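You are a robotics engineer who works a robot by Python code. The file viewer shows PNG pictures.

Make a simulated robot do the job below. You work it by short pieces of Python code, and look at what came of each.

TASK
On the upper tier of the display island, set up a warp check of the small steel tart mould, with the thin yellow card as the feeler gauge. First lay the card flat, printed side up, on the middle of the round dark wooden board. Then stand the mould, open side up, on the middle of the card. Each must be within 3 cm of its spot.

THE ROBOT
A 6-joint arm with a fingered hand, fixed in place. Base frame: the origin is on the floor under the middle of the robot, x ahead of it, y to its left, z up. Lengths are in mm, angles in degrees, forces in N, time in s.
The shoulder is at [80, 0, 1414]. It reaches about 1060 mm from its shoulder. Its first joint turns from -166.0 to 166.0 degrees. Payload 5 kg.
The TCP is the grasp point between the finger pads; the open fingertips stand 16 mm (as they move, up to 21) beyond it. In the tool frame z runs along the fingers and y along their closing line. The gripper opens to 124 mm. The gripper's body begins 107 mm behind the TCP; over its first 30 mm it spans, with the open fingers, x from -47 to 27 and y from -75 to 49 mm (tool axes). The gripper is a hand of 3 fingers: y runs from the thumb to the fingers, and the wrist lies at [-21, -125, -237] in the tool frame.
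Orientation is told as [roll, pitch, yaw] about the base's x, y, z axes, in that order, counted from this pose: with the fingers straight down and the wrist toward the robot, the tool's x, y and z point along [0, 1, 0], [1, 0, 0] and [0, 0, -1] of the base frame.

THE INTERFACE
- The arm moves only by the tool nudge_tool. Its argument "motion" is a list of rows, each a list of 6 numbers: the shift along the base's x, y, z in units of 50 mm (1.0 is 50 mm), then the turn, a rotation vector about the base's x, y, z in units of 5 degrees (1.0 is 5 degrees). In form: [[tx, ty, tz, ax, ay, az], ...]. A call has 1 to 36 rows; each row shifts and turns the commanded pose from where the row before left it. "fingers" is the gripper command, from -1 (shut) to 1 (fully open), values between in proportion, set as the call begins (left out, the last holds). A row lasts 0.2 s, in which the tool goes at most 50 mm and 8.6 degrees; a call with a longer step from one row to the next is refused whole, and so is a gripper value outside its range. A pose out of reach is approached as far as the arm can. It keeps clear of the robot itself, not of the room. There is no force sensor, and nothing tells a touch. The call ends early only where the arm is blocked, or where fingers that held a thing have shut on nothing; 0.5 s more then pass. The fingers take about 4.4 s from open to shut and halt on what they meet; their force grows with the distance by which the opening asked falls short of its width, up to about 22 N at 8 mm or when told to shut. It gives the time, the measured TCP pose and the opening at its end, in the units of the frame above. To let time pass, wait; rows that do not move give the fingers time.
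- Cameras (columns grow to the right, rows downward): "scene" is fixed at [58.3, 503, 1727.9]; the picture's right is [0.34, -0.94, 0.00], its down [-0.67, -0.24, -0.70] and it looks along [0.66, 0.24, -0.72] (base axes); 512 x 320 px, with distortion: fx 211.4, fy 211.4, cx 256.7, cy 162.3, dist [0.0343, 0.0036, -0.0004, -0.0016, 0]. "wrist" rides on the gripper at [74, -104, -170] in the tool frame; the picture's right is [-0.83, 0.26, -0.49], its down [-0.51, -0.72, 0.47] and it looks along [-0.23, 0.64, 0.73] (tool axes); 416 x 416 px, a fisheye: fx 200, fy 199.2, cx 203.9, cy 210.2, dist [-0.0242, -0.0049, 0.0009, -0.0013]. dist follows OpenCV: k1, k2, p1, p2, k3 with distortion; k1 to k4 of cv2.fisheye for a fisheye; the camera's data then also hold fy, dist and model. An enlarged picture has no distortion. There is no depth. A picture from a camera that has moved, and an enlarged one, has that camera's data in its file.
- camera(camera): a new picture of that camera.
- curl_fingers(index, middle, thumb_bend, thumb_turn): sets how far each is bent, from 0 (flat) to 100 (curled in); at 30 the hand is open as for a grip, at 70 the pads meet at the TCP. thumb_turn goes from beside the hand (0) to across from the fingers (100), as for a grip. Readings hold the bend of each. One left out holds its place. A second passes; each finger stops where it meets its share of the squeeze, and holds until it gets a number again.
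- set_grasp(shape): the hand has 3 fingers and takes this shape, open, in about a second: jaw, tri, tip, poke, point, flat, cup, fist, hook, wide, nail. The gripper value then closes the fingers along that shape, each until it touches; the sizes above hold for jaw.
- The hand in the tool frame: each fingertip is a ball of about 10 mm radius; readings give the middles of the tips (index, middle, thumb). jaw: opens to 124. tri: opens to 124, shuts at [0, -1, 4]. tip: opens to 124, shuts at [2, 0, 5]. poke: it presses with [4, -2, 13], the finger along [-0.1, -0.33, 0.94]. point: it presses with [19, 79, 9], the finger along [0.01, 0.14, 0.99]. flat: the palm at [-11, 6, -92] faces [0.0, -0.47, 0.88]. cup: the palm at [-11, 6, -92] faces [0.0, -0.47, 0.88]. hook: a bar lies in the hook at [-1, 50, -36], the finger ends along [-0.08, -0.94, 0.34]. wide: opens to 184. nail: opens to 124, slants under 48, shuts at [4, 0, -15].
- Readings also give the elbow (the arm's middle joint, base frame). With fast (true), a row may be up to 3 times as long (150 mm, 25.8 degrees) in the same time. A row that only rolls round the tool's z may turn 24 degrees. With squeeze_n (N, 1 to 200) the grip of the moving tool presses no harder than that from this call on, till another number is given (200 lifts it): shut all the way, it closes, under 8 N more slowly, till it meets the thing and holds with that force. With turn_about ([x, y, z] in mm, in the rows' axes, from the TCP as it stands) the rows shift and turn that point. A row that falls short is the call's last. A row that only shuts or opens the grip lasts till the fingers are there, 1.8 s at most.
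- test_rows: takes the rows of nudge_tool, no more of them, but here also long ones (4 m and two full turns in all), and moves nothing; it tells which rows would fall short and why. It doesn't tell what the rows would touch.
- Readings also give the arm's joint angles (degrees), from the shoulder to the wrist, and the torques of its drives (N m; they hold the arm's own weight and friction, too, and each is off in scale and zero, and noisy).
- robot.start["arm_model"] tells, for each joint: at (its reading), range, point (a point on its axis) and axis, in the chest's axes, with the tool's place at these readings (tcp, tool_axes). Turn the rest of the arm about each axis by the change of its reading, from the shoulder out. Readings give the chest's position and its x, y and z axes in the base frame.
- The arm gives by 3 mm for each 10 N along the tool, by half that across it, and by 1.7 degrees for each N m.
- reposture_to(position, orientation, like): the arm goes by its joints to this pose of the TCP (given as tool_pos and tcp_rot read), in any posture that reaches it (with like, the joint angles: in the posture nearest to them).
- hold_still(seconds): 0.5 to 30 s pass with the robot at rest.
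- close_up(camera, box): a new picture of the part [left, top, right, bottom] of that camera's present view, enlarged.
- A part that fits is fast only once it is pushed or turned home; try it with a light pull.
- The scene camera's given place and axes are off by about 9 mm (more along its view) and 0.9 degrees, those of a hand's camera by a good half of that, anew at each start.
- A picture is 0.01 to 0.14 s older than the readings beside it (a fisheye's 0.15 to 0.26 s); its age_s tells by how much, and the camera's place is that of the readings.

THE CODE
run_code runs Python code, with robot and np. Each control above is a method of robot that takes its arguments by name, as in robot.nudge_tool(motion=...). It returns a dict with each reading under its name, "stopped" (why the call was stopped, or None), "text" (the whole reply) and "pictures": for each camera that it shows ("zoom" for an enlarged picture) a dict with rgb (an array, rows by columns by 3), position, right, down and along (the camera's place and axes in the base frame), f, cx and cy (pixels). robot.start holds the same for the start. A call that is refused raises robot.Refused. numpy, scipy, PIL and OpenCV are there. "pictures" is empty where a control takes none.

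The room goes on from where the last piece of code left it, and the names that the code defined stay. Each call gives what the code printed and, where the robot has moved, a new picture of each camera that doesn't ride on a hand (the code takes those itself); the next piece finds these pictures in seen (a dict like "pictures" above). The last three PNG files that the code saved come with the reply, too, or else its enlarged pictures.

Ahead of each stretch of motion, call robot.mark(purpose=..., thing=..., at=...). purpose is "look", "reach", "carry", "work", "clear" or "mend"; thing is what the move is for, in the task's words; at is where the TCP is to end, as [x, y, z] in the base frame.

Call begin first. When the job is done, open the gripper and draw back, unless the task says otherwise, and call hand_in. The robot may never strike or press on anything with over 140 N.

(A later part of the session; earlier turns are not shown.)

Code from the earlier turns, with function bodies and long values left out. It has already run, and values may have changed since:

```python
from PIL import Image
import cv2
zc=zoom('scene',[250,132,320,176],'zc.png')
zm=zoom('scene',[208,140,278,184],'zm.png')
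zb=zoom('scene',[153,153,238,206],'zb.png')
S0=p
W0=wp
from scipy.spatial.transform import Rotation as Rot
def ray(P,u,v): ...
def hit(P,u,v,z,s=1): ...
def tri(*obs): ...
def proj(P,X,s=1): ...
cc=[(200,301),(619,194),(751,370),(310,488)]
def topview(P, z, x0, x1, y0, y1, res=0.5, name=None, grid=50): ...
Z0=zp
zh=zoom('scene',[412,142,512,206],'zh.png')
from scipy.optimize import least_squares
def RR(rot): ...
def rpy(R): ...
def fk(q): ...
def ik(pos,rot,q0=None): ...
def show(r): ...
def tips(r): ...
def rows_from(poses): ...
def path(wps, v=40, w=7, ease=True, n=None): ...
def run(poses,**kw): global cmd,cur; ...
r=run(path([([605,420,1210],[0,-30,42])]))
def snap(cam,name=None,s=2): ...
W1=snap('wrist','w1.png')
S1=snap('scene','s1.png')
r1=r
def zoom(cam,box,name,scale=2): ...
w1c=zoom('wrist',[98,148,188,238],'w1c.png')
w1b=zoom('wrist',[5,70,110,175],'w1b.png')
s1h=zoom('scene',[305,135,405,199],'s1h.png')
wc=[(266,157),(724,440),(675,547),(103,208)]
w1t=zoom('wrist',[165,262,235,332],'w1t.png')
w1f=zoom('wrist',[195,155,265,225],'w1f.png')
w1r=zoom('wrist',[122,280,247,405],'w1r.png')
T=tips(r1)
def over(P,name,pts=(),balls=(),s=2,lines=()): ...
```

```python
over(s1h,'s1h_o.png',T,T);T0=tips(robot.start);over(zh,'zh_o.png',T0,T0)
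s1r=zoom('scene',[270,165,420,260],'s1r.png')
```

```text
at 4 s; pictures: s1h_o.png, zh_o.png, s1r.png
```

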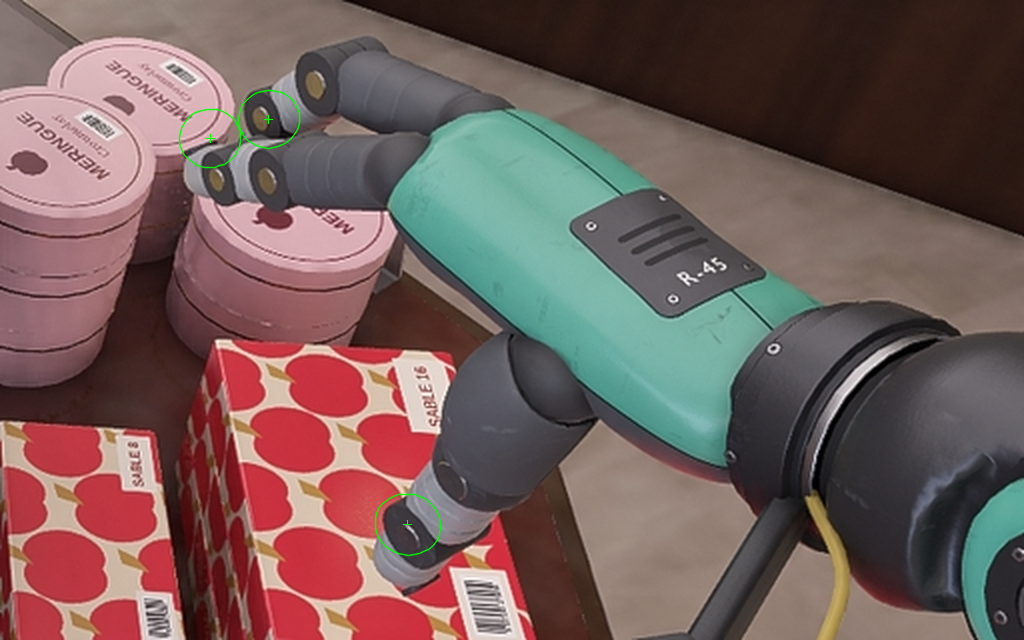

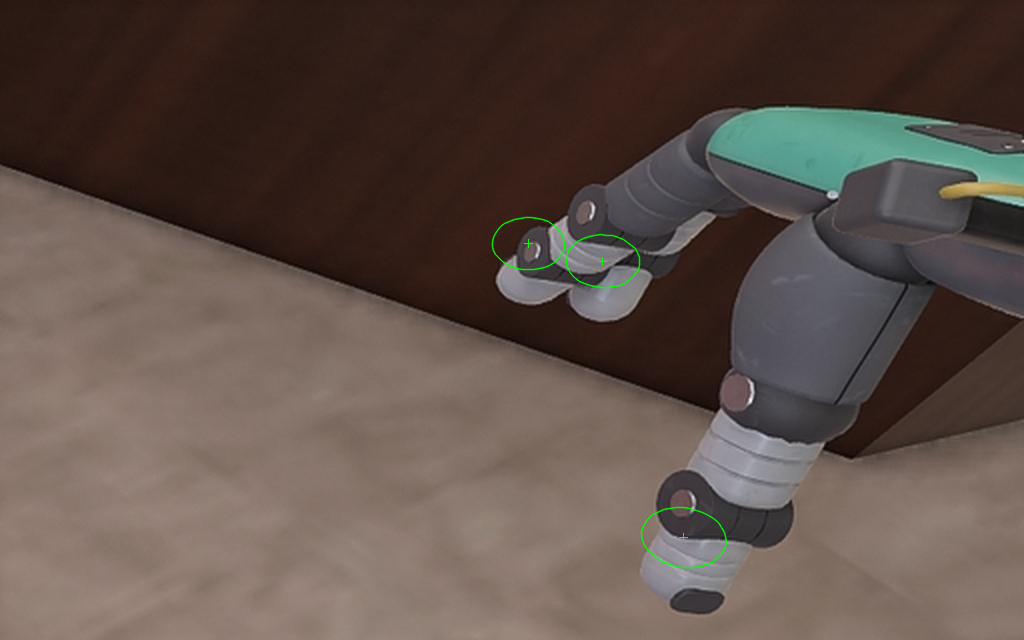

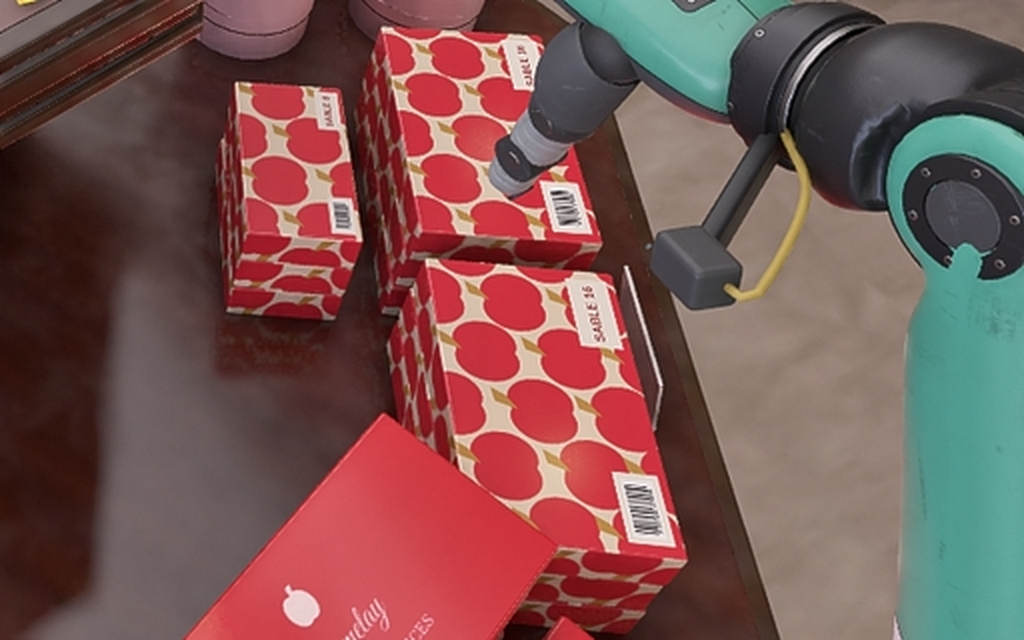

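```python
r0=robot.start
for P in [S0,Z0,zc,zm,zb,zh,s1h,s1r,S1]: P['cam']='scene'
for P in [W1,w1c,w1b,w1t,w1f,w1r]: P['cam']='wrist'
W0['cam']='wrist'
def corr(P,x=None):
    x=CAL if x is None else x
    c=P.get('cam') or ('scene' if abs(P['position'][2]-1727.9)<.2 else 'wrist')
    d=x[:6] if c=='scene' else x[6:12]
    A=np.stack([P['right'],P['down'],P['along']],1);B=A@Rot.from_rotvec(np.radians(d[3:])).as_matrix()
    Q=dict(P);Q['position']=np.array(P['position'])+A@d[:3];Q['right'],Q['down'],Q['along']=B.T
    return Q
WP={f'c{i}':[(zc,*cc[i],2,1.5),(w1c,*wc[i],2,2)] for i in range(4)}
WP.update(bA=[(s1r,566,208,2,1.5),(w1r,556,338,2,2),(W0,99,406,2,1.5)],
 bs=[(s1r,342,215,2,1.5),(w1r,391,196,2,2)],
 rc=[(s1r,385,414,2,2),(w1r,191,436,2,3)],
 lc=[(s1r,425,260,2,2),(w1r,417,290,2,3)],
 bB=[(s1r,644,510,2,2),(W0,38,587,2,1.5)],
 sc=[(s1r,235,83,2,2),(w1r,413,49,2,2)],
 ml=[(zc,813,281,2,3),(w1t,404,90,2,3),(W0,86,222,2,1.5)],
 p1=[(s1r,626,266,2,2),(w1r,571,447,2,3)],p2=[(s1r,662,386,2,2),(w1r,521,653,2,3)],
 b1=[(Z0,88,84,1,1),(w1b,512,541,2,2)],b2=[(Z0,149,77,1,1),(w1b,584,591,2,2)],
 k1=[(Z0,18,66,1,1),(w1b,478,490,2,2)],k2=[(Z0,80,56,1,1),(w1b,550,541,2,2)])
HP=dict(idip=[(s1h,216,180,2,2,r1),(zh,532,251,2,2,r0),(w1f,212,441,2,3,r1)],
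 ipip=[(s1h,266,180,2,2,r1),(zh,586,212,2,2,r0),(w1f,332,327,2,3,r1)],
 tip_=[(s1h,407,536,2,2,r1),(zh,683,503,2,2,r0),(w1t,309,397,2,4,r1)],
 tmcp=[(s1h,452,480,2,2,r1),(zh,737,392,2,2,r0),(w1t,551,97,2,4,r1)])
ft=np.array(r1['fingertips'])
KP=[(ft[2],[(s1h,404,561,2,3,r1),(zh,681,573,2,3,r0),(w1t,290,575,2,10,r1)]),
    (ft[0],[(s1h,207,172,2,4,r1),(zh,528,282,2,3,r0),(w1f,217,545,2,6,r1)]),
    (ft[1],[(zh,602,298,2,3,r0),(w1f,387,655,2,6,r1)])]
def t2b(r,X): return np.array(r['tool_pos'])+RR(r['tcp_rot'])@X
def b2t(r,X): return RR(r['tcp_rot']).T@(X-np.array(r['tool_pos']))
def bundle(extra=None):
    wk=list(WP);hk=list(HP)
    x0=np.r_[np.zeros(12),np.concatenate([tri(*[o[:4] for o in WP[k]])[0] for k in wk]),np.zeros(3*len(hk))]
    def f(x):
        res=[x[:3]/[6,6,10],x[3:6]/.6,x[6:9]/[3,3,5],x[9:12]/.35];C={}
        def pr(P,X,s):
            if id(P) not in C: C[id(P)]=corr(P,x)
            return proj(C[id(P)],X,s)[0]
        X=x[12:].reshape(-1,3)
        for i,k in enumerate(wk):
            for P,u,v,s,sg in WP[k]: res.append((pr(P,X[i],s)-[u,v])/sg)
        for i,k in enumerate(hk):
            for P,u,v,s,sg,r in HP[k]: res.append((pr(P,t2b(r,X[len(wk)+i]),s)-[u,v])/sg)
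        for Xt,ob in KP:
            for P,u,v,s,sg,r in ob: res.append((pr(P,t2b(r,Xt),s)-[u,v])/sg)
        res.append((X[:4,2]-X[:4,2].mean())/.3)
        return np.concatenate(res)
    s=least_squares(f,x0,loss='soft_l1',x_scale='jac')
    sd=np.sqrt(np.diag(np.linalg.inv(s.jac.T@s.jac)))
    print('cost',s.cost,len(s.fun),'max',np.abs(s.fun).max());print(s.x[:12].round(2).tolist(),sd[:12].round(2).tolist())
    D=dict(zip(wk+hk,s.x[12:].reshape(-1,3)))
    for k,e in zip(D,sd[12:].reshape(-1,3)): print(k,D[k],e)
    return s.x[:12],D
CAL,D=bundle()
C=np.array([D[f'c{i}'] for i in range(4)]);print([round(np.linalg.norm(C[i]-C[(i+1)%4]),1) for i in range(4)],C.mean(0))
```

```text
cost 7.842365965050808 128 max 1.4132456491284082
[2.42, -1.15, -6.82, 0.76, -0.31, -0.19, -0.87, 0.3, 0.85, -0.49, 0.32, 0.16] [1.51, 2.77, 4.11, 0.22, 0.19, 0.09, 0.75, 1.01, 1.15, 0.23, 0.17, 0.12]
c0 [ 642.   688.3 1172.9] [1.7 2.  0.9]
c1 [ 724.5  592.4 1172.9] [1.9 1.5 0.9]
c2 [ 666.5  542.9 1173. ] [1.6 1.1 0.9]
c3 [ 584.3  639.1 1173. ] [1.5 1.6 0.9]
bA [839.5 266.2 835.3] [3.  1.7 3.2]
bs [778.  425.2 829.8] [ 7.9  1.9 10. ]
rc [575.6 383.  903.2] [3.7 1.4 7.5]
lc [756.5 361.3 832.6] [12.5  2.4 16.4]
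bB [605.9 207.7 837.3] [2.2 1.4 3.2]
sc [883.5 529.2 828.8] [8.8 3.  9.2]
ml [1066.7  553.9  863.8] [5.1 2.8 3.8]
p1 [817.  215.5 815.1] [ 98.9  36.7 120.7]
p2 [723.8 187.6 809.6] [13.6  7.  20.4]
b1 [ 540.5  984.7 1239.8] [2.5 4.1 2.2]
b2 [ 579.8  921.9 1239.4] [2.4 3.7 2.1]
k1 [ 526.4 1072.2 1255. ] [2.5 4.7 2.4]
k2 [ 570.1 1012.3 1255.1] [2.6 4.4 2.4]
idip [ 20.4  65.1 -15. ] [0.8 1.2 1.2]
ipip [ 23.   55.1 -44.3] [0.8 1.1 1.1]
tip_ [ 13.7 -64.5 -23.4] [0.7 0.8 1.3]
tmcp [ 20.  -51.9 -64.4] [0.8 1.  1.3]
[np.float64(126.5), np.float64(76.3), np.float64(126.5), np.float64(75.8)] [ 654.3  615.7 1172.9]
at 4 s; pictures: none, as the robot has not moved
```

```python
ZT=1171.5
czc,czm,czb,cw1c,cw1b,cZ0=[corr(P) for P in (zc,zm,zb,w1c,w1b,Z0)]
a=hit(czb,599,624,ZT,2);b=hit(czc,425,464,ZT,2);print('inlay front',a,b,hit(czc,105,637,ZT,2),hit(cw1c,0,190,ZT,2),hit(cw1c,180,277,ZT,2))
c=hit(czc,667,250,ZT,2);d=hit(czc,675,0,ZT,2);print('inlay right',c,d,hit(cw1c,712,482,ZT,2),hit(cw1c,830,480,ZT,2))
e1=(b-a)/np.linalg.norm(b-a);e2=(d-c)/np.linalg.norm(d-c)
t=np.linalg.lstsq(np.c_[e1,-e2],c-a,rcond=None)[0];A_in=a+t[0]*e1;B_in=a
n1=np.array([e1[1],-e1[0],0]);n2=np.array([e2[1],-e2[0],0]);bis=(n1+n2)/np.linalg.norm(n1+n2)
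print('A',A_in,'n1',n1.round(3).tolist(),'n2',n2.round(3).tolist())
nm=np.cross(bis,[0,0,1])
def hitpl(P,u,v,p0,n,s=2):
    o,d=ray(P,(u+.5)/s-.5,(v+.5)/s-.5);return o+d*((p0-o)@n)/(d@n)
for uv in [(645,535),(634,568),(628,577),(624,590),(620,612),(592,680),(555,685),(530,718),(520,760),(507,786)]:
    X=hitpl(cw1c,*uv,A_in,nm);print(uv,X,'out',round((X-A_in)@n1,1),'dz',round(X[2]-ZT,1))
for s_,w_ in [((731,418),(620,612)),((725,465),(592,680)),((700,550),(507,786))]:
    X,e=tri((czc,*s_,2),(cw1c,*w_,2));print(X,e,'out',round((X-A_in)@n1,1),'dz',round(X[2]-ZT,1))
for uv in [(0,215),(0,232),(0,250)]: print(uv,(hit(cw1c,*uv,ZT,2)-A_in)@n1)
for uv in [(180,637),(215,637),(270,637)]: print(uv,(hit(czc,*uv,ZT,2)-A_in)@n1)
print('card out1',(C-A_in)@n1,(C.mean(0)-A_in)@n1,'out2',(C-A_in)@n2,(C.mean(0)-A_in)@n2)
def circ(P):
    P=np.array(P);s=np.linalg.lstsq(np.c_[2*P[:,:2],np.ones(len(P))],(P[:,:2]**2).sum(1),rcond=None)[0];return s[:2],np.sqrt(s[2]+s[:2]@s[:2])
bt=[(165,320),(183,258),(220,203),(273,152),(405,86),(475,67),(548,64),(617,72),(682,94),(733,130),(766,176),(780,235),(773,293),(745,353),(697,408),(630,456),(552,491),(468,511),(384,514),(304,501),(238,471),(192,430),(167,377)]
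bb=[(238,500),(290,536),(370,557),(450,560),(540,549),(620,519),(695,466),(750,405)]
print('board base',circ([hit(czb,*uv,ZT,2) for uv in bb]))
for h in [16,18,20,22,24]: print(h,circ([hit(czb,*uv,ZT+h,2) for uv in bt]),circ([hit(cw1b,*uv,ZT+h,2) for uv in [(0,415),(100,478),(250,548),(400,607),(460,624),(487,620),(478,602),(430,571),(300,503),(130,423),(30,390)]]))
mt=[(344,305),(357,264),(389,230),(438,206),(496,198),(552,203),(600,223),(630,254),(641,292),(634,334),(604,372),(555,398),(496,408),(437,402),(385,380),(353,345)]
mb=[(396,354),(404,324),(427,300),(461,284),(501,279),(541,285),(573,299),(593,323),(599,351)]
print('mould floor',circ([hit(czm,*uv,ZT+1,2) for uv in mb]))
for h in [18,20,22,24]: print(h,circ([hit(czm,*uv,ZT+h,2) for uv in mt]),circ([hit(cw1b,*uv,ZT+h,2) for uv in [(529,681),(540,675),(580,686),(625,709),(652,735),(640,741),(600,729),(555,705)]]))
w1e=zoom('wrist',[135,180,205,250],'w1e.png');ze=zoom('scene',[272,146,312,171],'ze.png')
```

```text
inlay front [ 349.7  787.7 1171.5] [ 604.4  614.4 1171.5] [ 520.5  671.1 1171.5] [ 565.8  639.2 1171.5] [ 592.   620.2 1171.5]
inlay right [ 707.4  574.6 1171.5] [ 820.4  597.9 1171.5] [ 705.2  573.6 1171.5] [ 761.5  583.2 1171.5]
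A [ 673.2  567.6 1171.5] n1 [-0.563, -0.827, 0.0] n2 [0.202, -0.979, 0.0]
(645, 535) [ 670.6  554.6 1167.5] out 12.2 dz -4.0
(634, 568) [ 670.   551.8 1160.4] out 14.8 dz -11.1
(628, 577) [ 670.   551.9 1157.8] out 14.7 dz -13.7
(624, 590) [ 669.8  550.7 1155.1] out 15.8 dz -16.4
(620, 612) [ 669.3  548.  1151.1] out 18.4 dz -20.4
(592, 680) [ 668.4  543.7 1135.1] out 22.4 dz -36.4
(555, 685) [ 670.3  553.  1125.2] out 13.6 dz -46.3
(530, 718) [ 670.5  554.2 1114.1] out 12.6 dz -57.4
(520, 760) [ 669.5  549.4 1105.7] out 17.1 dz -65.8
(507, 786) [ 669.3  548.3 1098.5] out 18.1 dz -73.0
[ 666.9  545.7 1153.1] [0.5 0.5] out 21.6 dz -18.4
[ 669.4  544.7 1134. ] [0.3 0.3] out 21.0 dz -37.5
[ 667.7  546.9 1100.2] [0.2 0.2] out 20.2 dz -71.3
(0, 215) 11.435202912471425
(0, 232) 18.134348133617316
(0, 250) 24.980220944183277
(180, 637) 10.913149904260404
(215, 637) 15.867076556165205
(270, 637) 23.651365416776432
card out1 [-82.3 -49.4  24.2  -9.2] -29.175130458837295 out2 [-124.6  -13.9   22.8  -88.1] -50.937110954636914
board base (array([429.8, 869.4]), np.float64(84.56073746470094))
16 (array([433.2, 872.9]), np.float64(85.53858732239037)) (array([430.9, 887.4]), np.float64(88.75202042682504))
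18 (array([431.9, 871.5]), np.float64(85.22530935422064)) (array([430.7, 878.4]), np.float64(87.23251566125334))
20 (array([430.5, 870.1]), np.float64(84.91203138604786)) (array([430.6, 869.3]), np.float64(85.71301089569008))
22 (array([429.1, 868.8]), np.float64(84.59875341787473)) (array([430.5, 860.3]), np.float64(84.19350613012668))
24 (array([427.7, 867.4]), np.float64(84.28547544970333)) (array([430.4, 851.2]), np.float64(82.6740013645533))
mould floor (array([555.6, 743.2]), np.float64(26.054251196651656))
18 (array([556.5, 743.6]), np.float64(37.94824586769358)) (array([557.4, 747.5]), np.float64(40.2501533176297))
20 (array([554.7, 742.7]), np.float64(37.808752688364024)) (array([555.1, 740.7]), np.float64(39.54903517015341))
22 (array([552.9, 741.8]), np.float64(37.669259509030816)) (array([552.8, 733.9]), np.float64(38.84791702266112))
24 (array([551. , 740.9]), np.float64(37.52976632969702)) (array([550.4, 727.2]), np.float64(38.146798875176366))
at 4 s; pictures: w1e.png, ze.png
```

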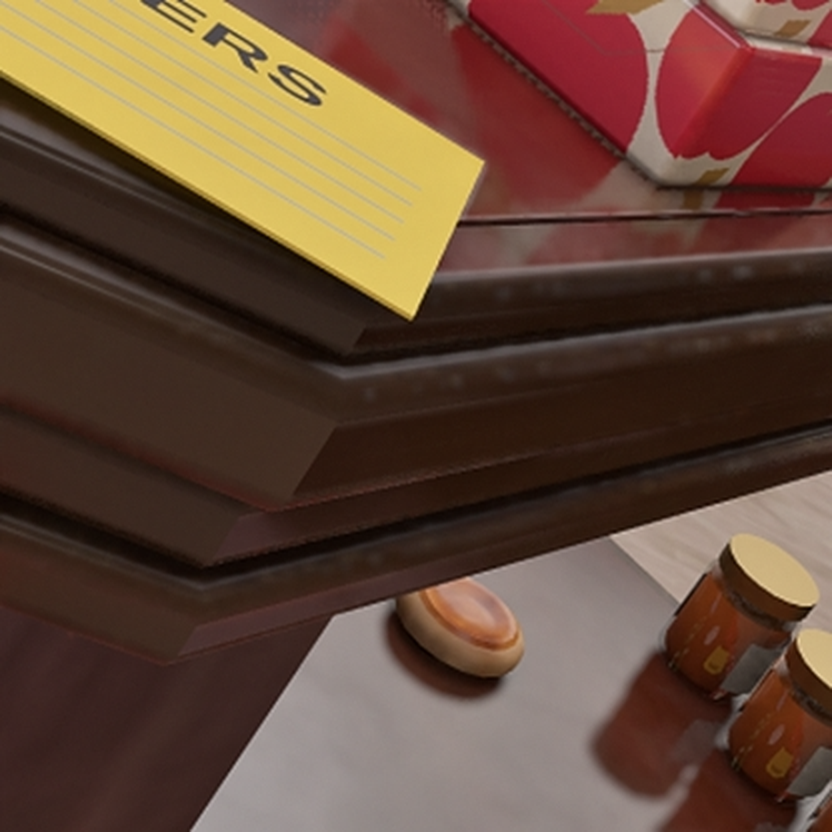

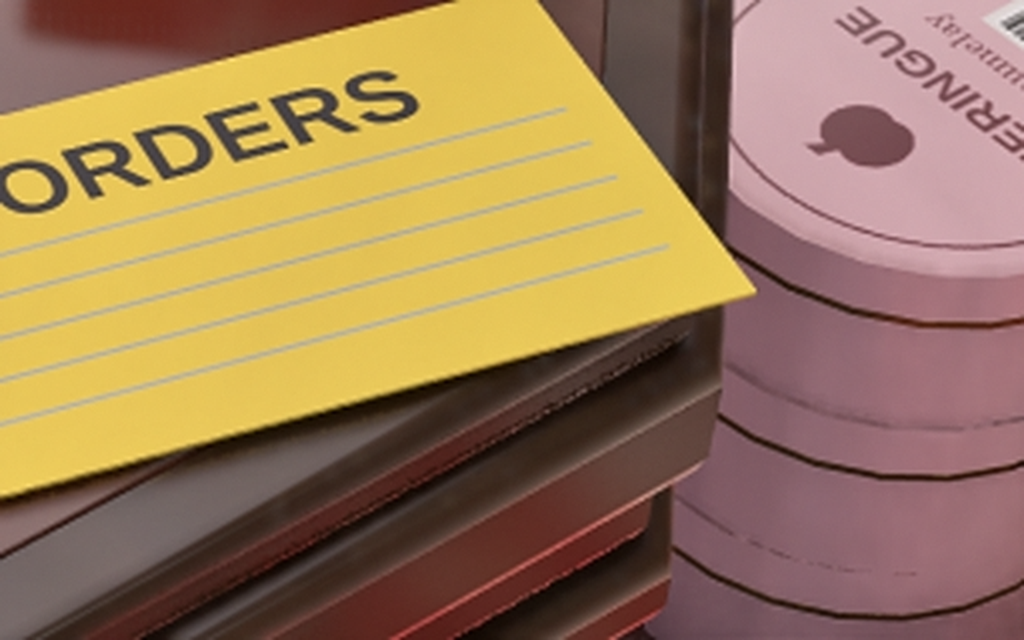

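```python
BOARD=np.array([430.5,870.,ZT+20]);MOULD=np.array([555,742.7,ZT])
ZC=1172.9
rotD=[0,-45,42];fm=ft[:2].mean(0)
def tcp_for(Xb,Xt,rot): return np.array(Xb,float)-RR(rot)@np.array(Xt,float)
press=C.mean(0)+2*n1
pA=tcp_for(np.r_[press[:2],ZC+16],fm,rotD)
pM=tcp_for(np.r_[press[0],press[1]-30,ZC+38],fm,[0,-42,42])
print(pM,pA)
robot.mark(purpose='reach',thing='thin yellow card',at=pA.round().tolist())
r2=run(path([(pM,[0,-42,42]),(pA,rotD)],v=24,w=4))
W2=snap('wrist','w2.png')
w2f=zoom('wrist',[180,163,255,238],'w2f.png');s2=zoom('scene',[255,128,335,178],'s2.png')
```

```text
[ 609.3  548.5 1166.3] [ 611.1  580.1 1141.5]
stopped None
t 6.4
tool_pos [609.8, 578.6, 1141.8]
tcp_rot [0.1, -44.7, 41.8]
opening 123.8
bend [30.0, 30.0, 30.0, 97.0]
fingertips [[9.6, 71.4, 4.0], [-15.5, 72.0, 5.2], [0.2, -71.6, 2.1]]
joint angles [-47.9, 23.5, 0.0, 100.7, -8.8, -42.8, 7.4]
joint torques [-3.15, 22.15, 0.96, 9.28, -0.24, 2.56, -0.51]
tips base [[643.3, 621.5, 1189.2], [661.0, 603.6, 1188.7], [572.8, 545.8, 1089.9]]
at 6 s; pictures: scene, w2.png, w2f.png, s2.png
```

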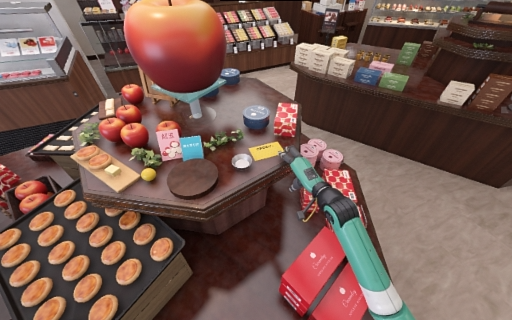

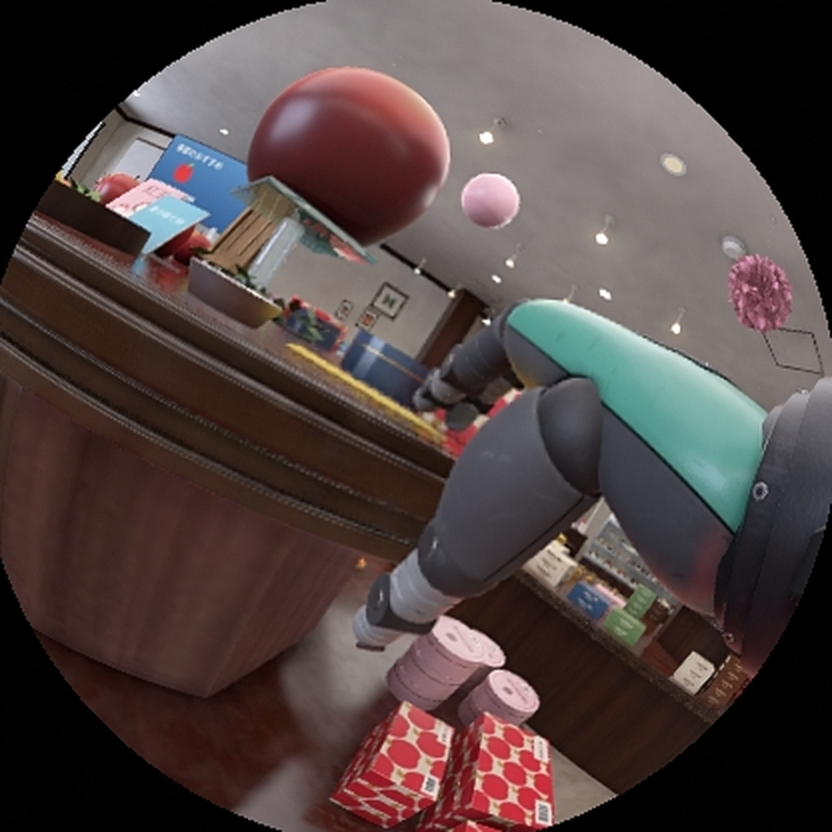

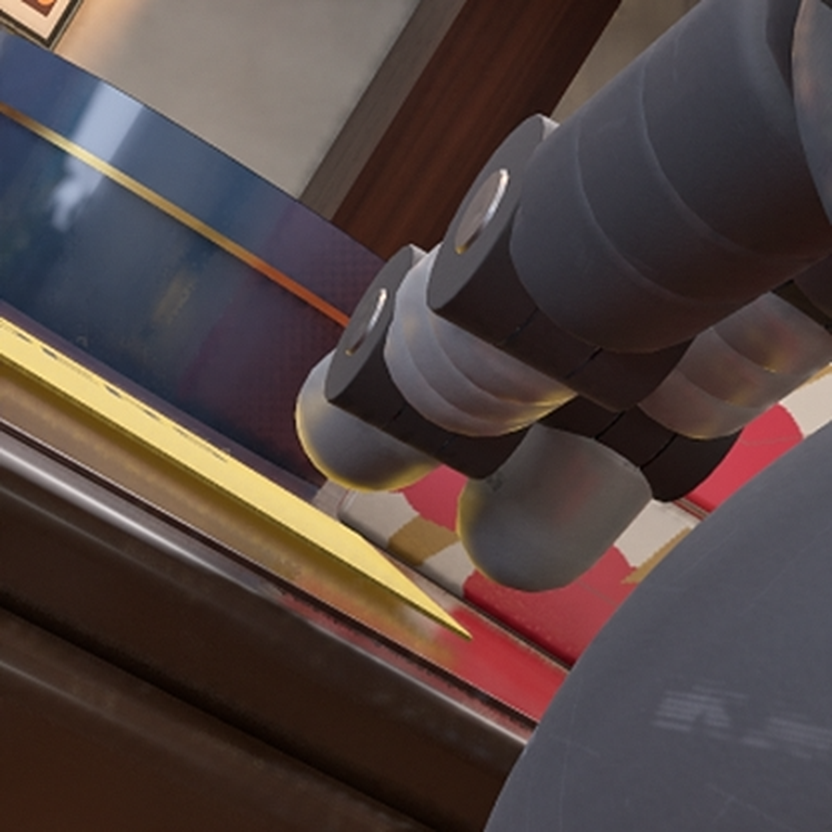

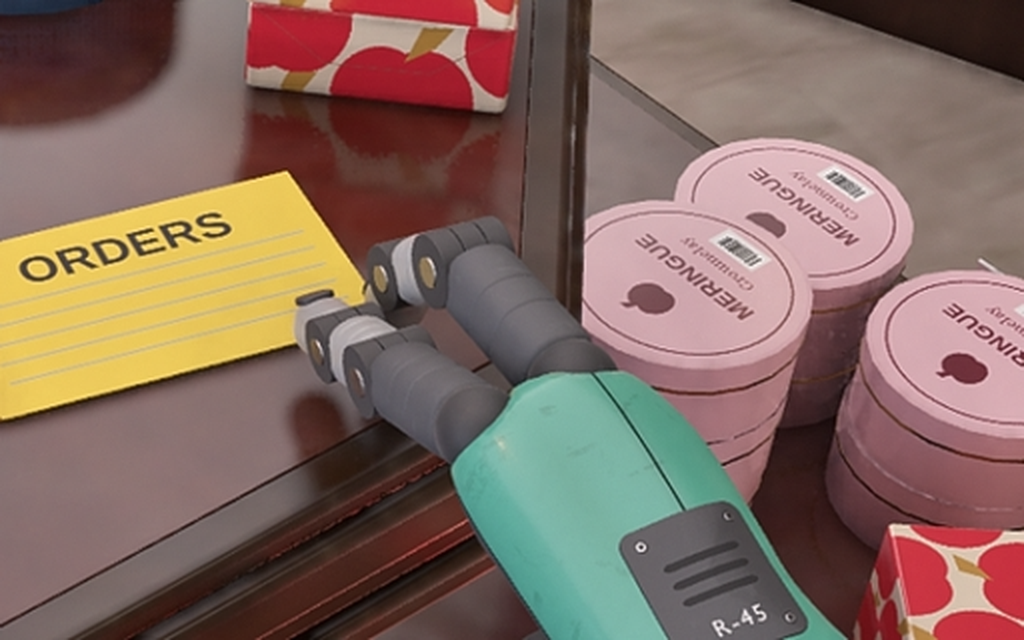

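```python
s2c=zoom('scene',[238,130,308,174],'s2c.png');Z2=zoom('scene',[150,110,320,216],'Z2.png');w2c=zoom('wrist',[135,150,230,245],'w2c.png')
def card_quad(P):
    hsv=cv2.cvtColor(P['rgb'],cv2.COLOR_RGB2HSV)
    big=cv2.resize(P['rgb'],None,fx=2,fy=2,interpolation=cv2.INTER_CUBIC);hsv=cv2.cvtColor(big,cv2.COLOR_RGB2HSV)
    m=((hsv[...,0]>20)&(hsv[...,0]<34)&(hsv[...,1]>90)&(hsv[...,2]>160)).astype(np.uint8)
    c=max(cv2.findContours(m,cv2.RETR_EXTERNAL,cv2.CHAIN_APPROX_NONE)[0],key=cv2.contourArea)
    return cv2.approxPolyDP(cv2.convexHull(c),6,True)[:,0]
q=card_quad(s2c);print(q.tolist());C2=np.array([hit(corr(s2c),*uv,ZC,2) for uv in q]);print(C2,C2.mean(0))
print(card_quad(w2c).tolist(),proj(corr(w2c),C2,2))
```

```text
[[663, 313], [580, 361], [252, 446], [159, 268], [574, 167], [662, 290]]
[[ 675.2  616.9 1172.9]
 [ 649.   632.7 1172.9]
 [ 588.3  703.7 1172.9]
 [ 645.2  752.5 1172.9]
 [ 726.9  657.2 1172.9]
 [ 684.3  619.6 1172.9]] [ 661.5  663.8 1172.9]
[[90, 206], [166, 224], [678, 535], [759, 610]] [[734.  586.9]
 [600.7 510. ]
 [ 79.6 192.9]
 [144.3 203.4]
 [676.6 529.6]
 [740.6 587.4]]
at 6 s; pictures: s2c.png, Z2.png, w2c.png
```

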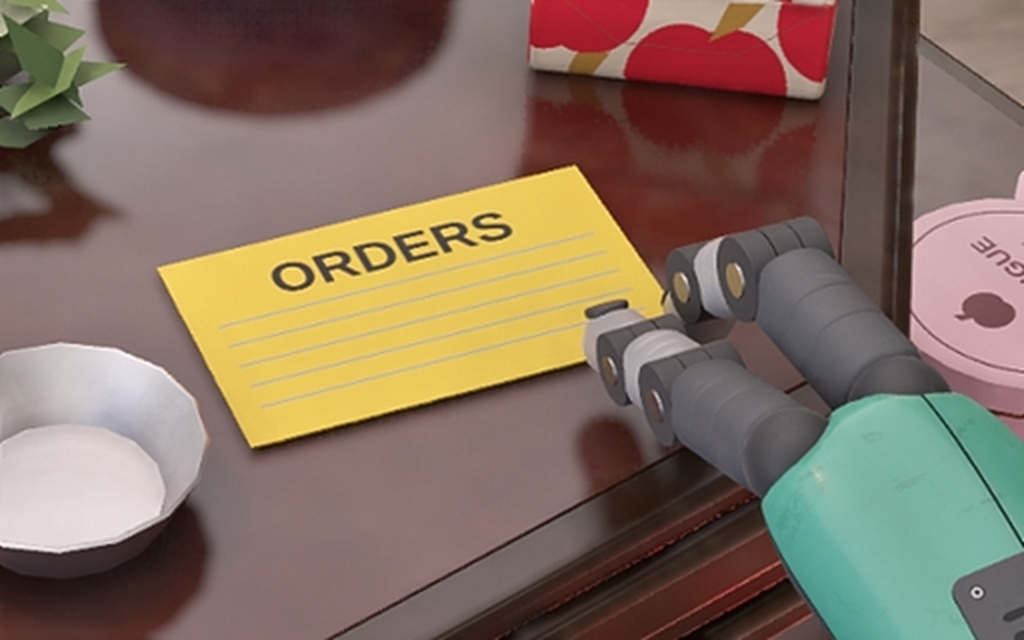

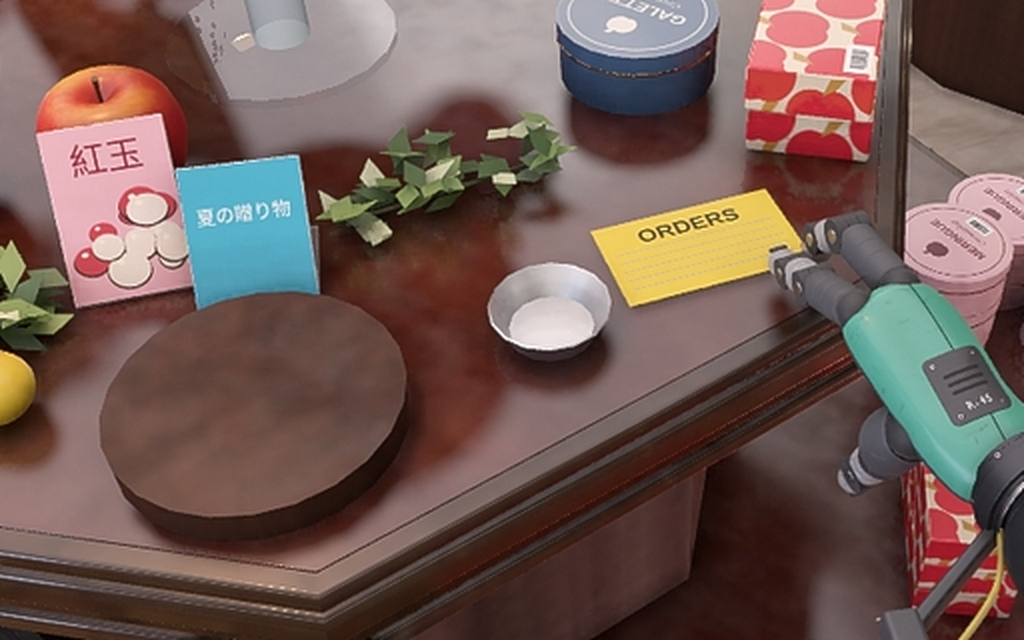

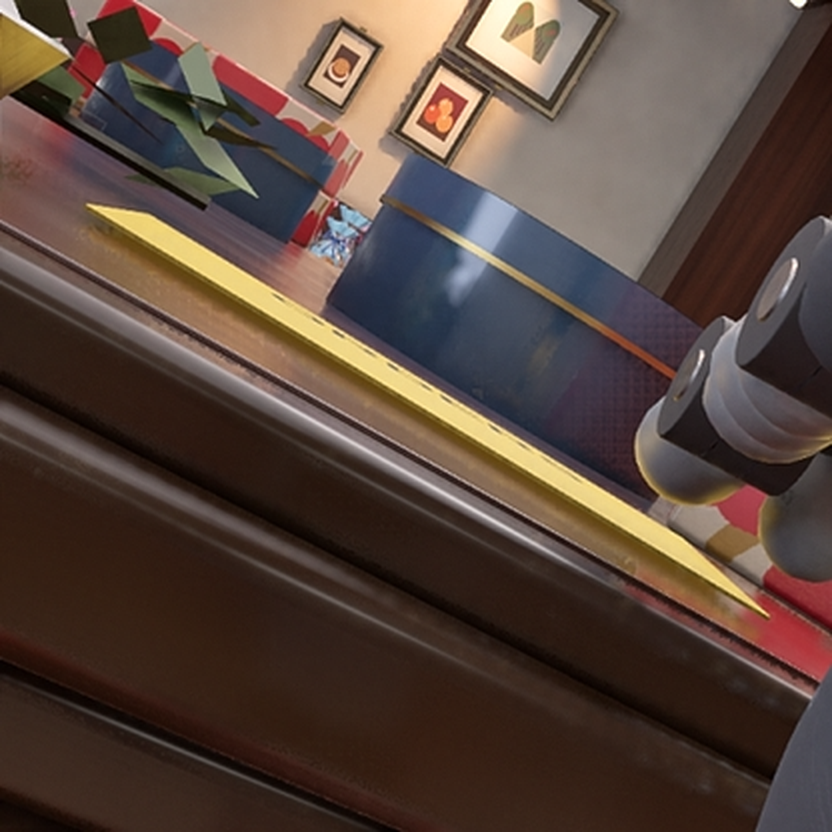

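```python
WP.update(d0=[(s2c,158,268,2,1.5),(w2c,150,213,2,4)],d1=[(s2c,575,166,2,1.5),(w2c,668,527,2,4)],d3=[(s2c,252,446,2,1.5),(w2c,86,204,2,2)])
WP['b1'].append((W2,169,195,2,1.5));WP['b2'].append((W2,209,213,2,1.5));WP['bA'].append((W2,543,812,2,2));WP['bs'].append((W2,428,785,2,1.5));WP['sc'].append((W2,404,702,2,1.5))
HP['idip'].append((s2c,609,367,2,2,r2));HP['ipip'].append((s2c,654,405,2,2,r2))
CAL,D=bundle()
C=np.array([D[f'c{i}'] for i in range(4)]);print([round(np.linalg.norm(C[i]-C[(i+1)%4]),1) for i in range(4)],C.mean(0))
T=tips(r2);over(corr(w2f),'w2f_o.png',list(T)+[np.r_[t[:2],C[:,2].mean()] for t in T],T)
w2m=zoom('wrist',[80,110,150,180],'w2m.png')
```

```text
cost 14.75265966782782 154 max 3.59028137954337
[1.59, -1.8, -2.54, 0.68, -0.13, -0.22, -1.43, -0.42, 0.93, -0.66, 0.44, 0.08] [1.18, 2.39, 1.82, 0.18, 0.1, 0.08, 0.63, 0.79, 1.06, 0.17, 0.14, 0.1]
c0 [ 641.3  686.3 1173.2] [1.5 0.9 0.8]
c1 [ 723.3  590.9 1173.2] [1.5 0.7 0.8]
c2 [ 665.7  541.9 1173.3] [1.3 0.6 0.8]
c3 [ 583.9  637.6 1173.3] [1.3 0.8 0.7]
bA [838.8 264.7 836.6] [2.8 1.2 2.9]
bs [780.8 423.6 826.2] [6.  1.4 7. ]
rc [574.4 382.2 906.5] [3.5 1.2 6.7]
lc [755.1 360.  834.8] [12.1  2.2 15.9]
bB [606.1 206.8 838.1] [2.  1.2 3.1]
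sc [882.  526.5 830.1] [7.  1.7 6.7]
ml [1065.4  551.2  864.3] [4.9 1.7 3.8]
p1 [812.1 215.7 821.2] [ 99.2  37.5 121. ]
p2 [718.9 188.8 817.4] [12.9  6.9 19.4]
b1 [ 542.   981.8 1238.3] [2.2 2.4 1.7]
b2 [ 580.1  918.9 1238.3] [2.  2.1 1.4]
k1 [ 527.4 1068.3 1253.6] [2.3 2.8 2. ]
k2 [ 570.7 1008.7 1253.8] [2.4 2.7 2. ]
d0 [ 646.2  751.  1171.4] [1.6 1.1 0.9]
d1 [ 725.2  655.1 1173.8] [1.9 1.  1.1]
d3 [ 589.2  702.2 1171.9] [1.2 0.9 0.5]
idip [ 20.7  64.7 -15.4] [0.7 0.9 0.9]
ipip [ 23.7  54.  -45.1] [0.7 0.9 0.9]
tip_ [ 14.  -64.4 -23.6] [0.7 0.8 1.3]
tmcp [ 20.3 -51.6 -64.3] [0.8 0.9 1.3]
[np.float64(125.8), np.float64(75.7), np.float64(125.9), np.float64(75.3)] [ 653.6  614.1 1173.2]
at 6 s; pictures: w2f_o.png, w2m.png
```

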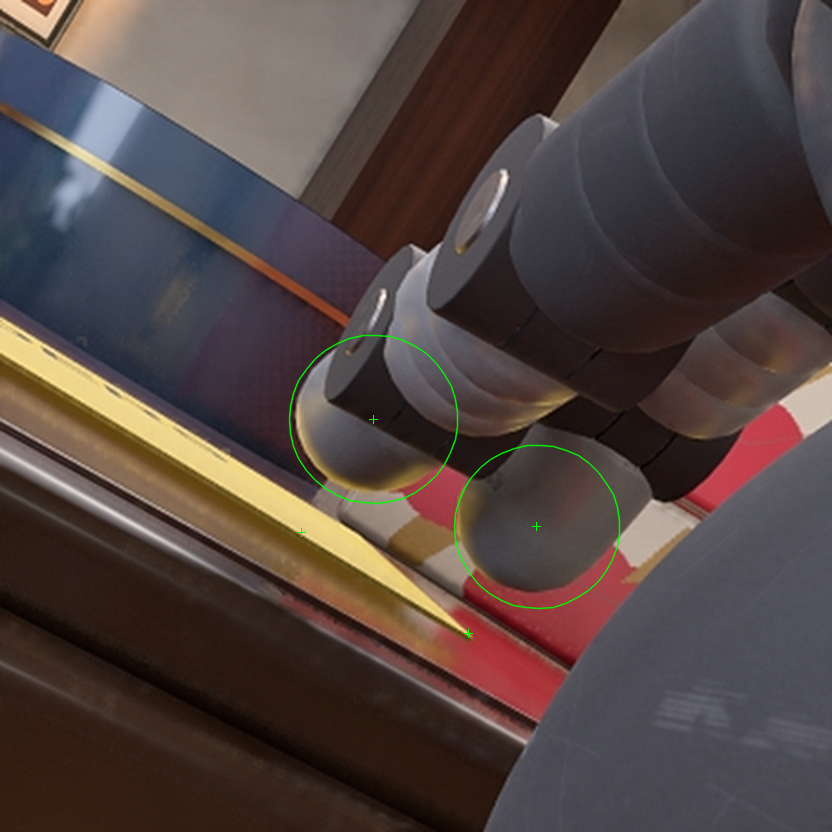

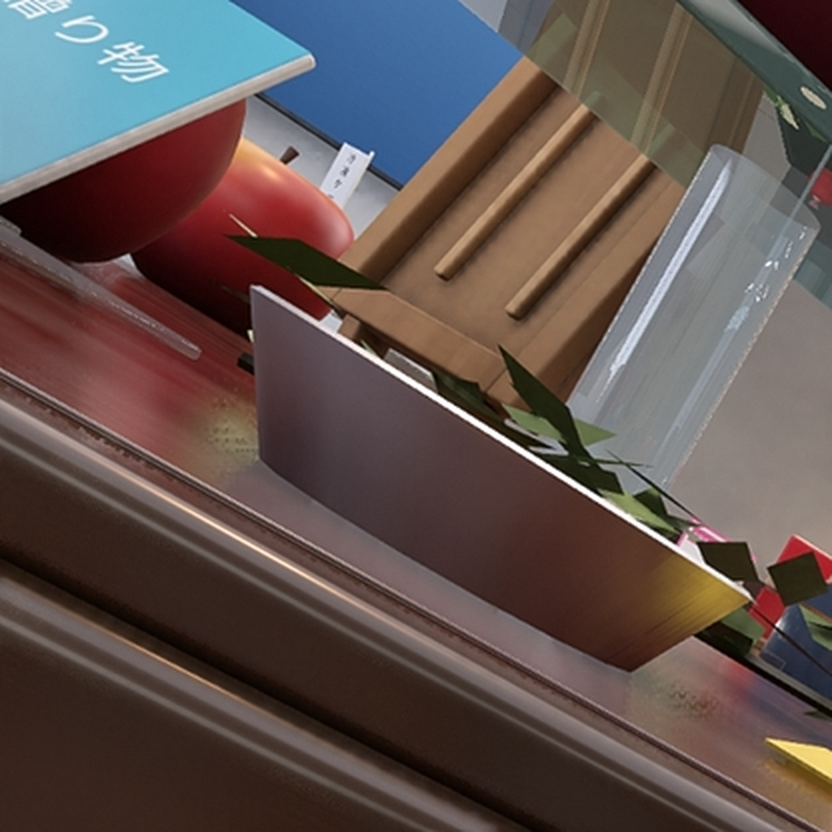

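```python
ZC=1172.5
cen=(D['d1']+D['d3'])/2
A_in=A_in+np.array([-.7,-1.4,0])
rotD=[0,-30,48]
press=cen+2*n1
p1=tcp_for(np.r_[press[0],press[1]-4,ZC+18],fm,rotD)
p2=tcp_for(np.r_[press[:2],ZC+6.5],fm,rotD)
ps=path([(p1,rotD)],v=22,w=4)
ps+=[(p1+(p2-p1)*np.array([a,a,b]),RR(rotD)) for a,b in [(.7,.4),(1,.7),(1,.9),(1,1)]]
for p_,R in ps:
    X=p_+np.array([fm,ft[2],[0,-64.5,-23.5],[0,-52,-64]])@R.T
    print(p_,'out',(X-A_in)@n1,'dz',X[:,2]-ZC)
robot.mark(purpose='reach',thing='thin yellow card',at=p2.round().tolist())
r3=run(ps)
w3f=zoom('wrist',[180,163,255,238],'w3f.png');s3=zoom('scene',[238,130,308,174],'s3.png')
```

```text
[ 611.1  585.8 1143.5] out [-35.   67.7  79.8  97.9] dz [ 16.7 -79.5 -56.  -17.9]
[ 611.   594.1 1146.5] out [-44.1  63.4  74.4  90.9] dz [ 17.2 -74.1 -50.  -11.1]
[ 611.   603.6 1150. ] out [-54.4  58.1  68.   82.4] dz [ 17.5 -67.7 -43.1  -3.3]
[ 610.9  613.2 1153.5] out [-64.6  52.8  61.3  73.7] dz [ 17.8 -61.2 -36.1   4.4]
[ 610.8  621.5 1156.6] out [-73.3  48.   55.4  66. ] dz [ 17.9 -55.5 -30.   11. ]
[ 610.8  627.1 1158.6] out [-79.1  44.7  51.3  60.6] dz [ 18.  -51.5 -25.8  15.6]
[ 610.8  629.9 1154. ] out [-81.4  42.4  49.   58.3] dz [ 13.4 -56.1 -30.4  11. ]
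[ 610.8  631.1 1150.6] out [-82.4  41.4  48.   57.3] dz [ 10.  -59.5 -33.8   7.5]
[ 610.8  631.1 1148.3] out [-82.4  41.4  48.   57.3] dz [  7.7 -61.8 -36.1   5.2]
[ 610.8  631.1 1147.1] out [-82.4  41.4  48.   57.3] dz [  6.5 -63.  -37.3   4.1]
stopped None
t 8.6
tool_pos [611.3, 630.7, 1148.2]
tcp_rot [-0.1, -30.2, 48.2]
opening 123.8
bend [30.0, 30.0, 30.0, 97.0]
fingertips [[8.9, 72.6, 3.3], [-15.0, 71.9, 4.9], [0.2, -71.6, 2.1]]
joint angles [-48.5, 36.3, 0.0, 90.4, -0.5, -59.4, 0.4]
joint torques [-2.08, 25.25, 1.4, 8.36, -0.27, 1.8, -0.62]
tips base [[647.6, 684.6, 1181.9], [665.5, 668.8, 1180.2], [570.6, 585.5, 1110.4]]
at 9 s; pictures: scene, w3f.png, s3.png
```

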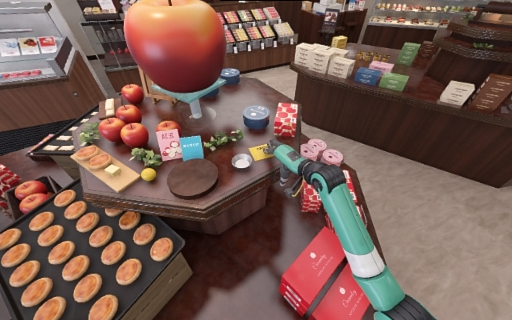

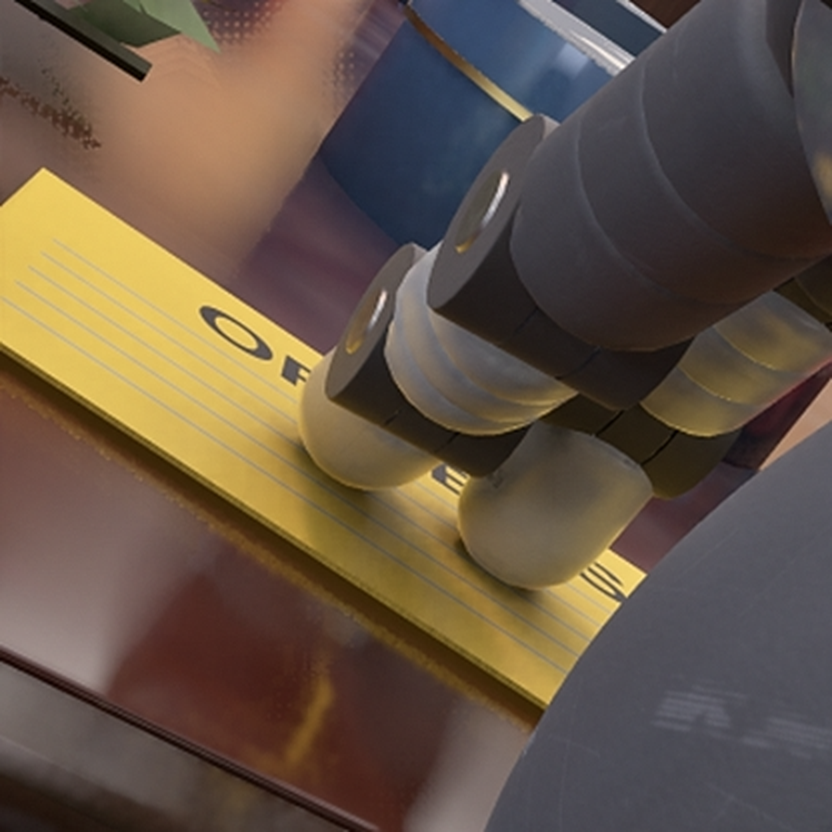

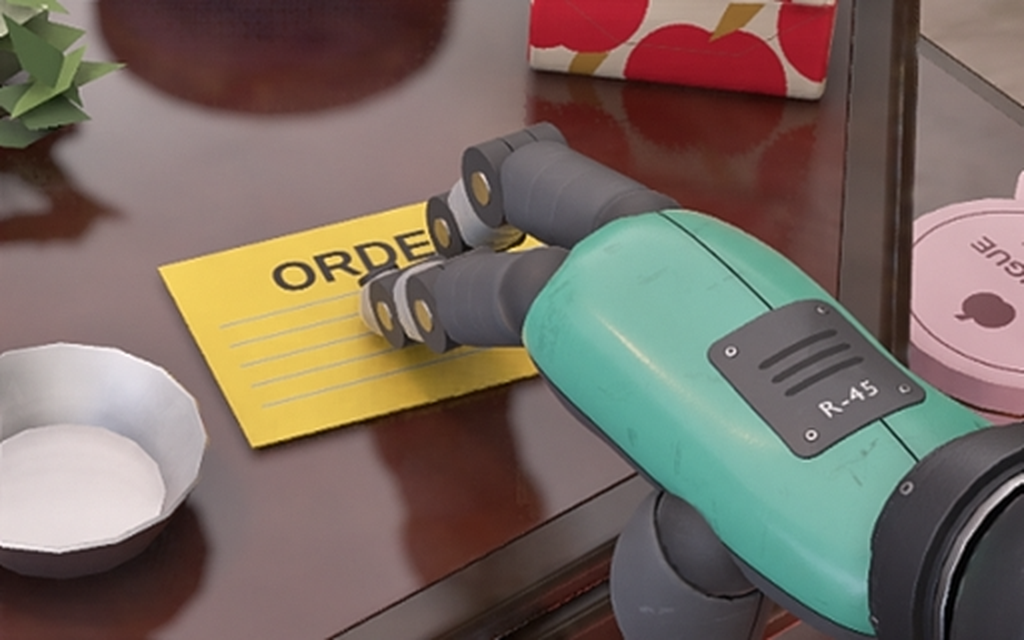

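```python
p3=p2+79*n1+[0,0,-1.2]
u=np.arange(1,11)/10;u=.4*u+.6*(3*u**2-2*u**3)
ps=[(p2+[0,0,-1.2],RR(rotD))]+[(p2+[0,0,-1.2]+79*a*n1,RR(rotD)) for a in u]
robot.mark(purpose='work',thing='thin yellow card',at=p3.round().tolist())
r4=run(ps)
w4=zoom('wrist',[160,155,255,250],'w4.png');s4=zoom('scene',[245,142,315,186],'s4.png')
```

```text
stopped None
t 11.2
tool_pos [567.7, 567.1, 1147.9]
tcp_rot [-0.2, -30.7, 48.2]
opening 123.8
bend [30.0, 30.0, 30.0, 97.0]
fingertips [[7.8, 71.2, 3.4], [-15.7, 71.9, 4.5], [0.2, -71.6, 2.1]]
joint angles [-47.4, 27.2, 0.0, 106.4, 0.7, -66.0, -0.7]
joint torques [-2.72, 20.37, 1.39, 5.7, -0.35, 0.99, -0.62]
tips base [[603.9, 619.2, 1181.3], [622.1, 604.4, 1180.8], [527.2, 522.1, 1109.5]]
at 11 s; pictures: scene, w4.png, s4.png
```

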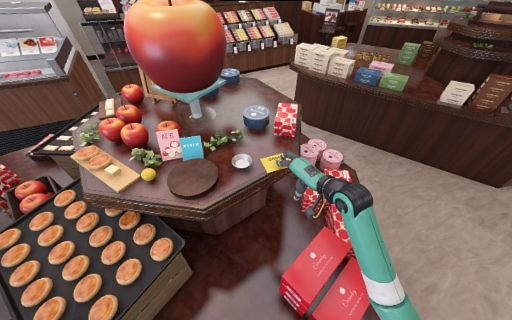

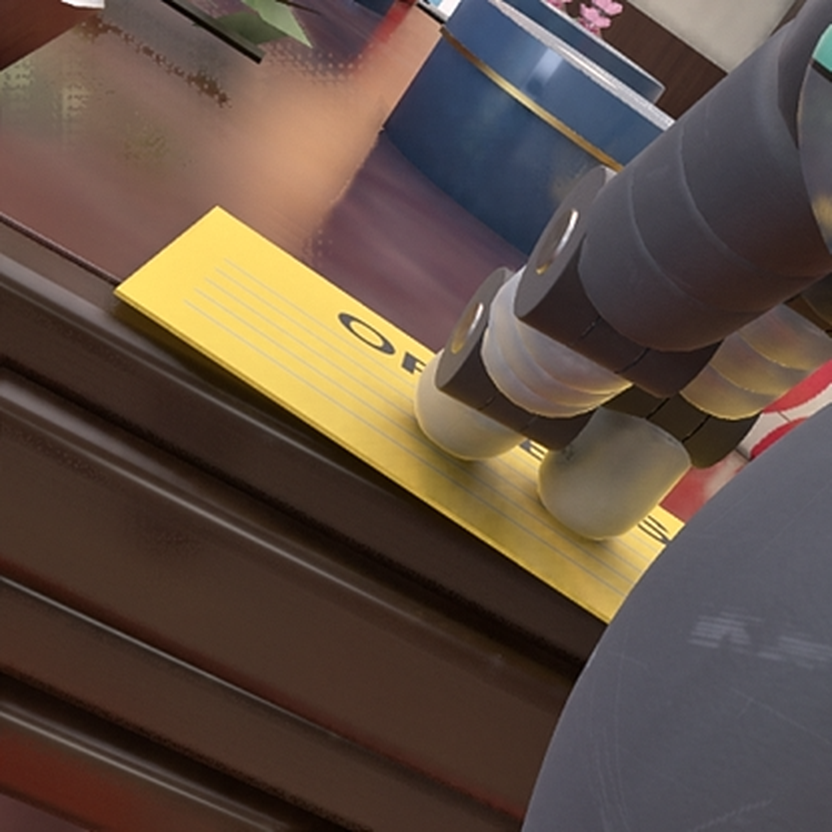

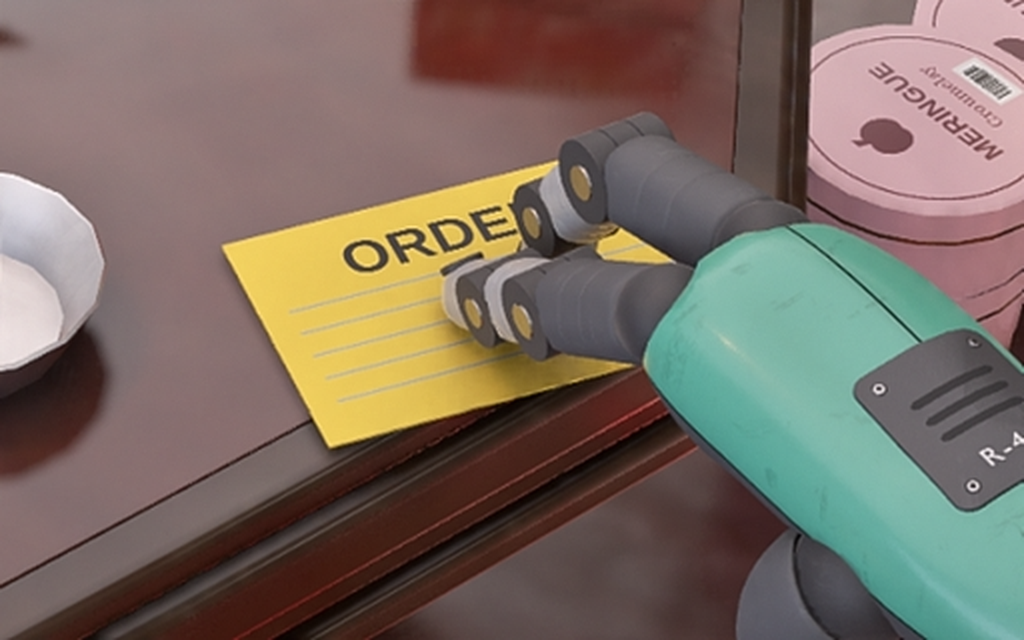

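```python
cs=corr(s4)
k0=hit(cs,221,246,ZC,2);k3=hit(cs,329,446,ZC,2);ke=hit(cs,632,366,ZC,2);kf=hit(cs,556,161,ZC,2)
print(k0,k3,tri((cs,221,246,2),(corr(w4),218,206,2)),tri((cs,329,446,2),(corr(w4),114,290,2)))
eL=(ke-k3)/np.linalg.norm(ke-k3)+(kf-k0)/np.linalg.norm(kf-k0);eL/=np.linalg.norm(eL);eS=np.array([-eL[1],eL[0],0])
cen=(k0+k3)/2+63.5*eL
print('cen',cen,'yaw',np.degrees(np.arctan2(eS[1],eS[0])),'out',(cen-A_in)@n1,'inlay check',(hit(cs,310,421,ZT-1,2)-A_in)@n1,(hit(cs,0,587,ZT-1,2)-A_in)@n1)
for s in [0,20,30,35,40,63]: print(s,(cen-38*eS+s*eL-A_in)@n1)
```

```text
[ 604.1  687.9 1172.5] [ 546.9  639.5 1172.5] (array([ 606.2,  688. , 1171.3]), array([0.9, 0.9])) (array([ 548.1,  639.5, 1171.8]), array([0.5, 0.5]))
cen [ 616.2  615.  1172.5] yaw 39.87839617286431 out -8.695035039745632 inlay check -0.7405885777956049 -0.9750417160120931
0 27.853074510357274
20 33.32867357607073
30 36.06647310892745
35 37.435372875355846
40 38.804272641784166
63 45.10121156735467
at 11 s; pictures: none, as the robot has not moved
```

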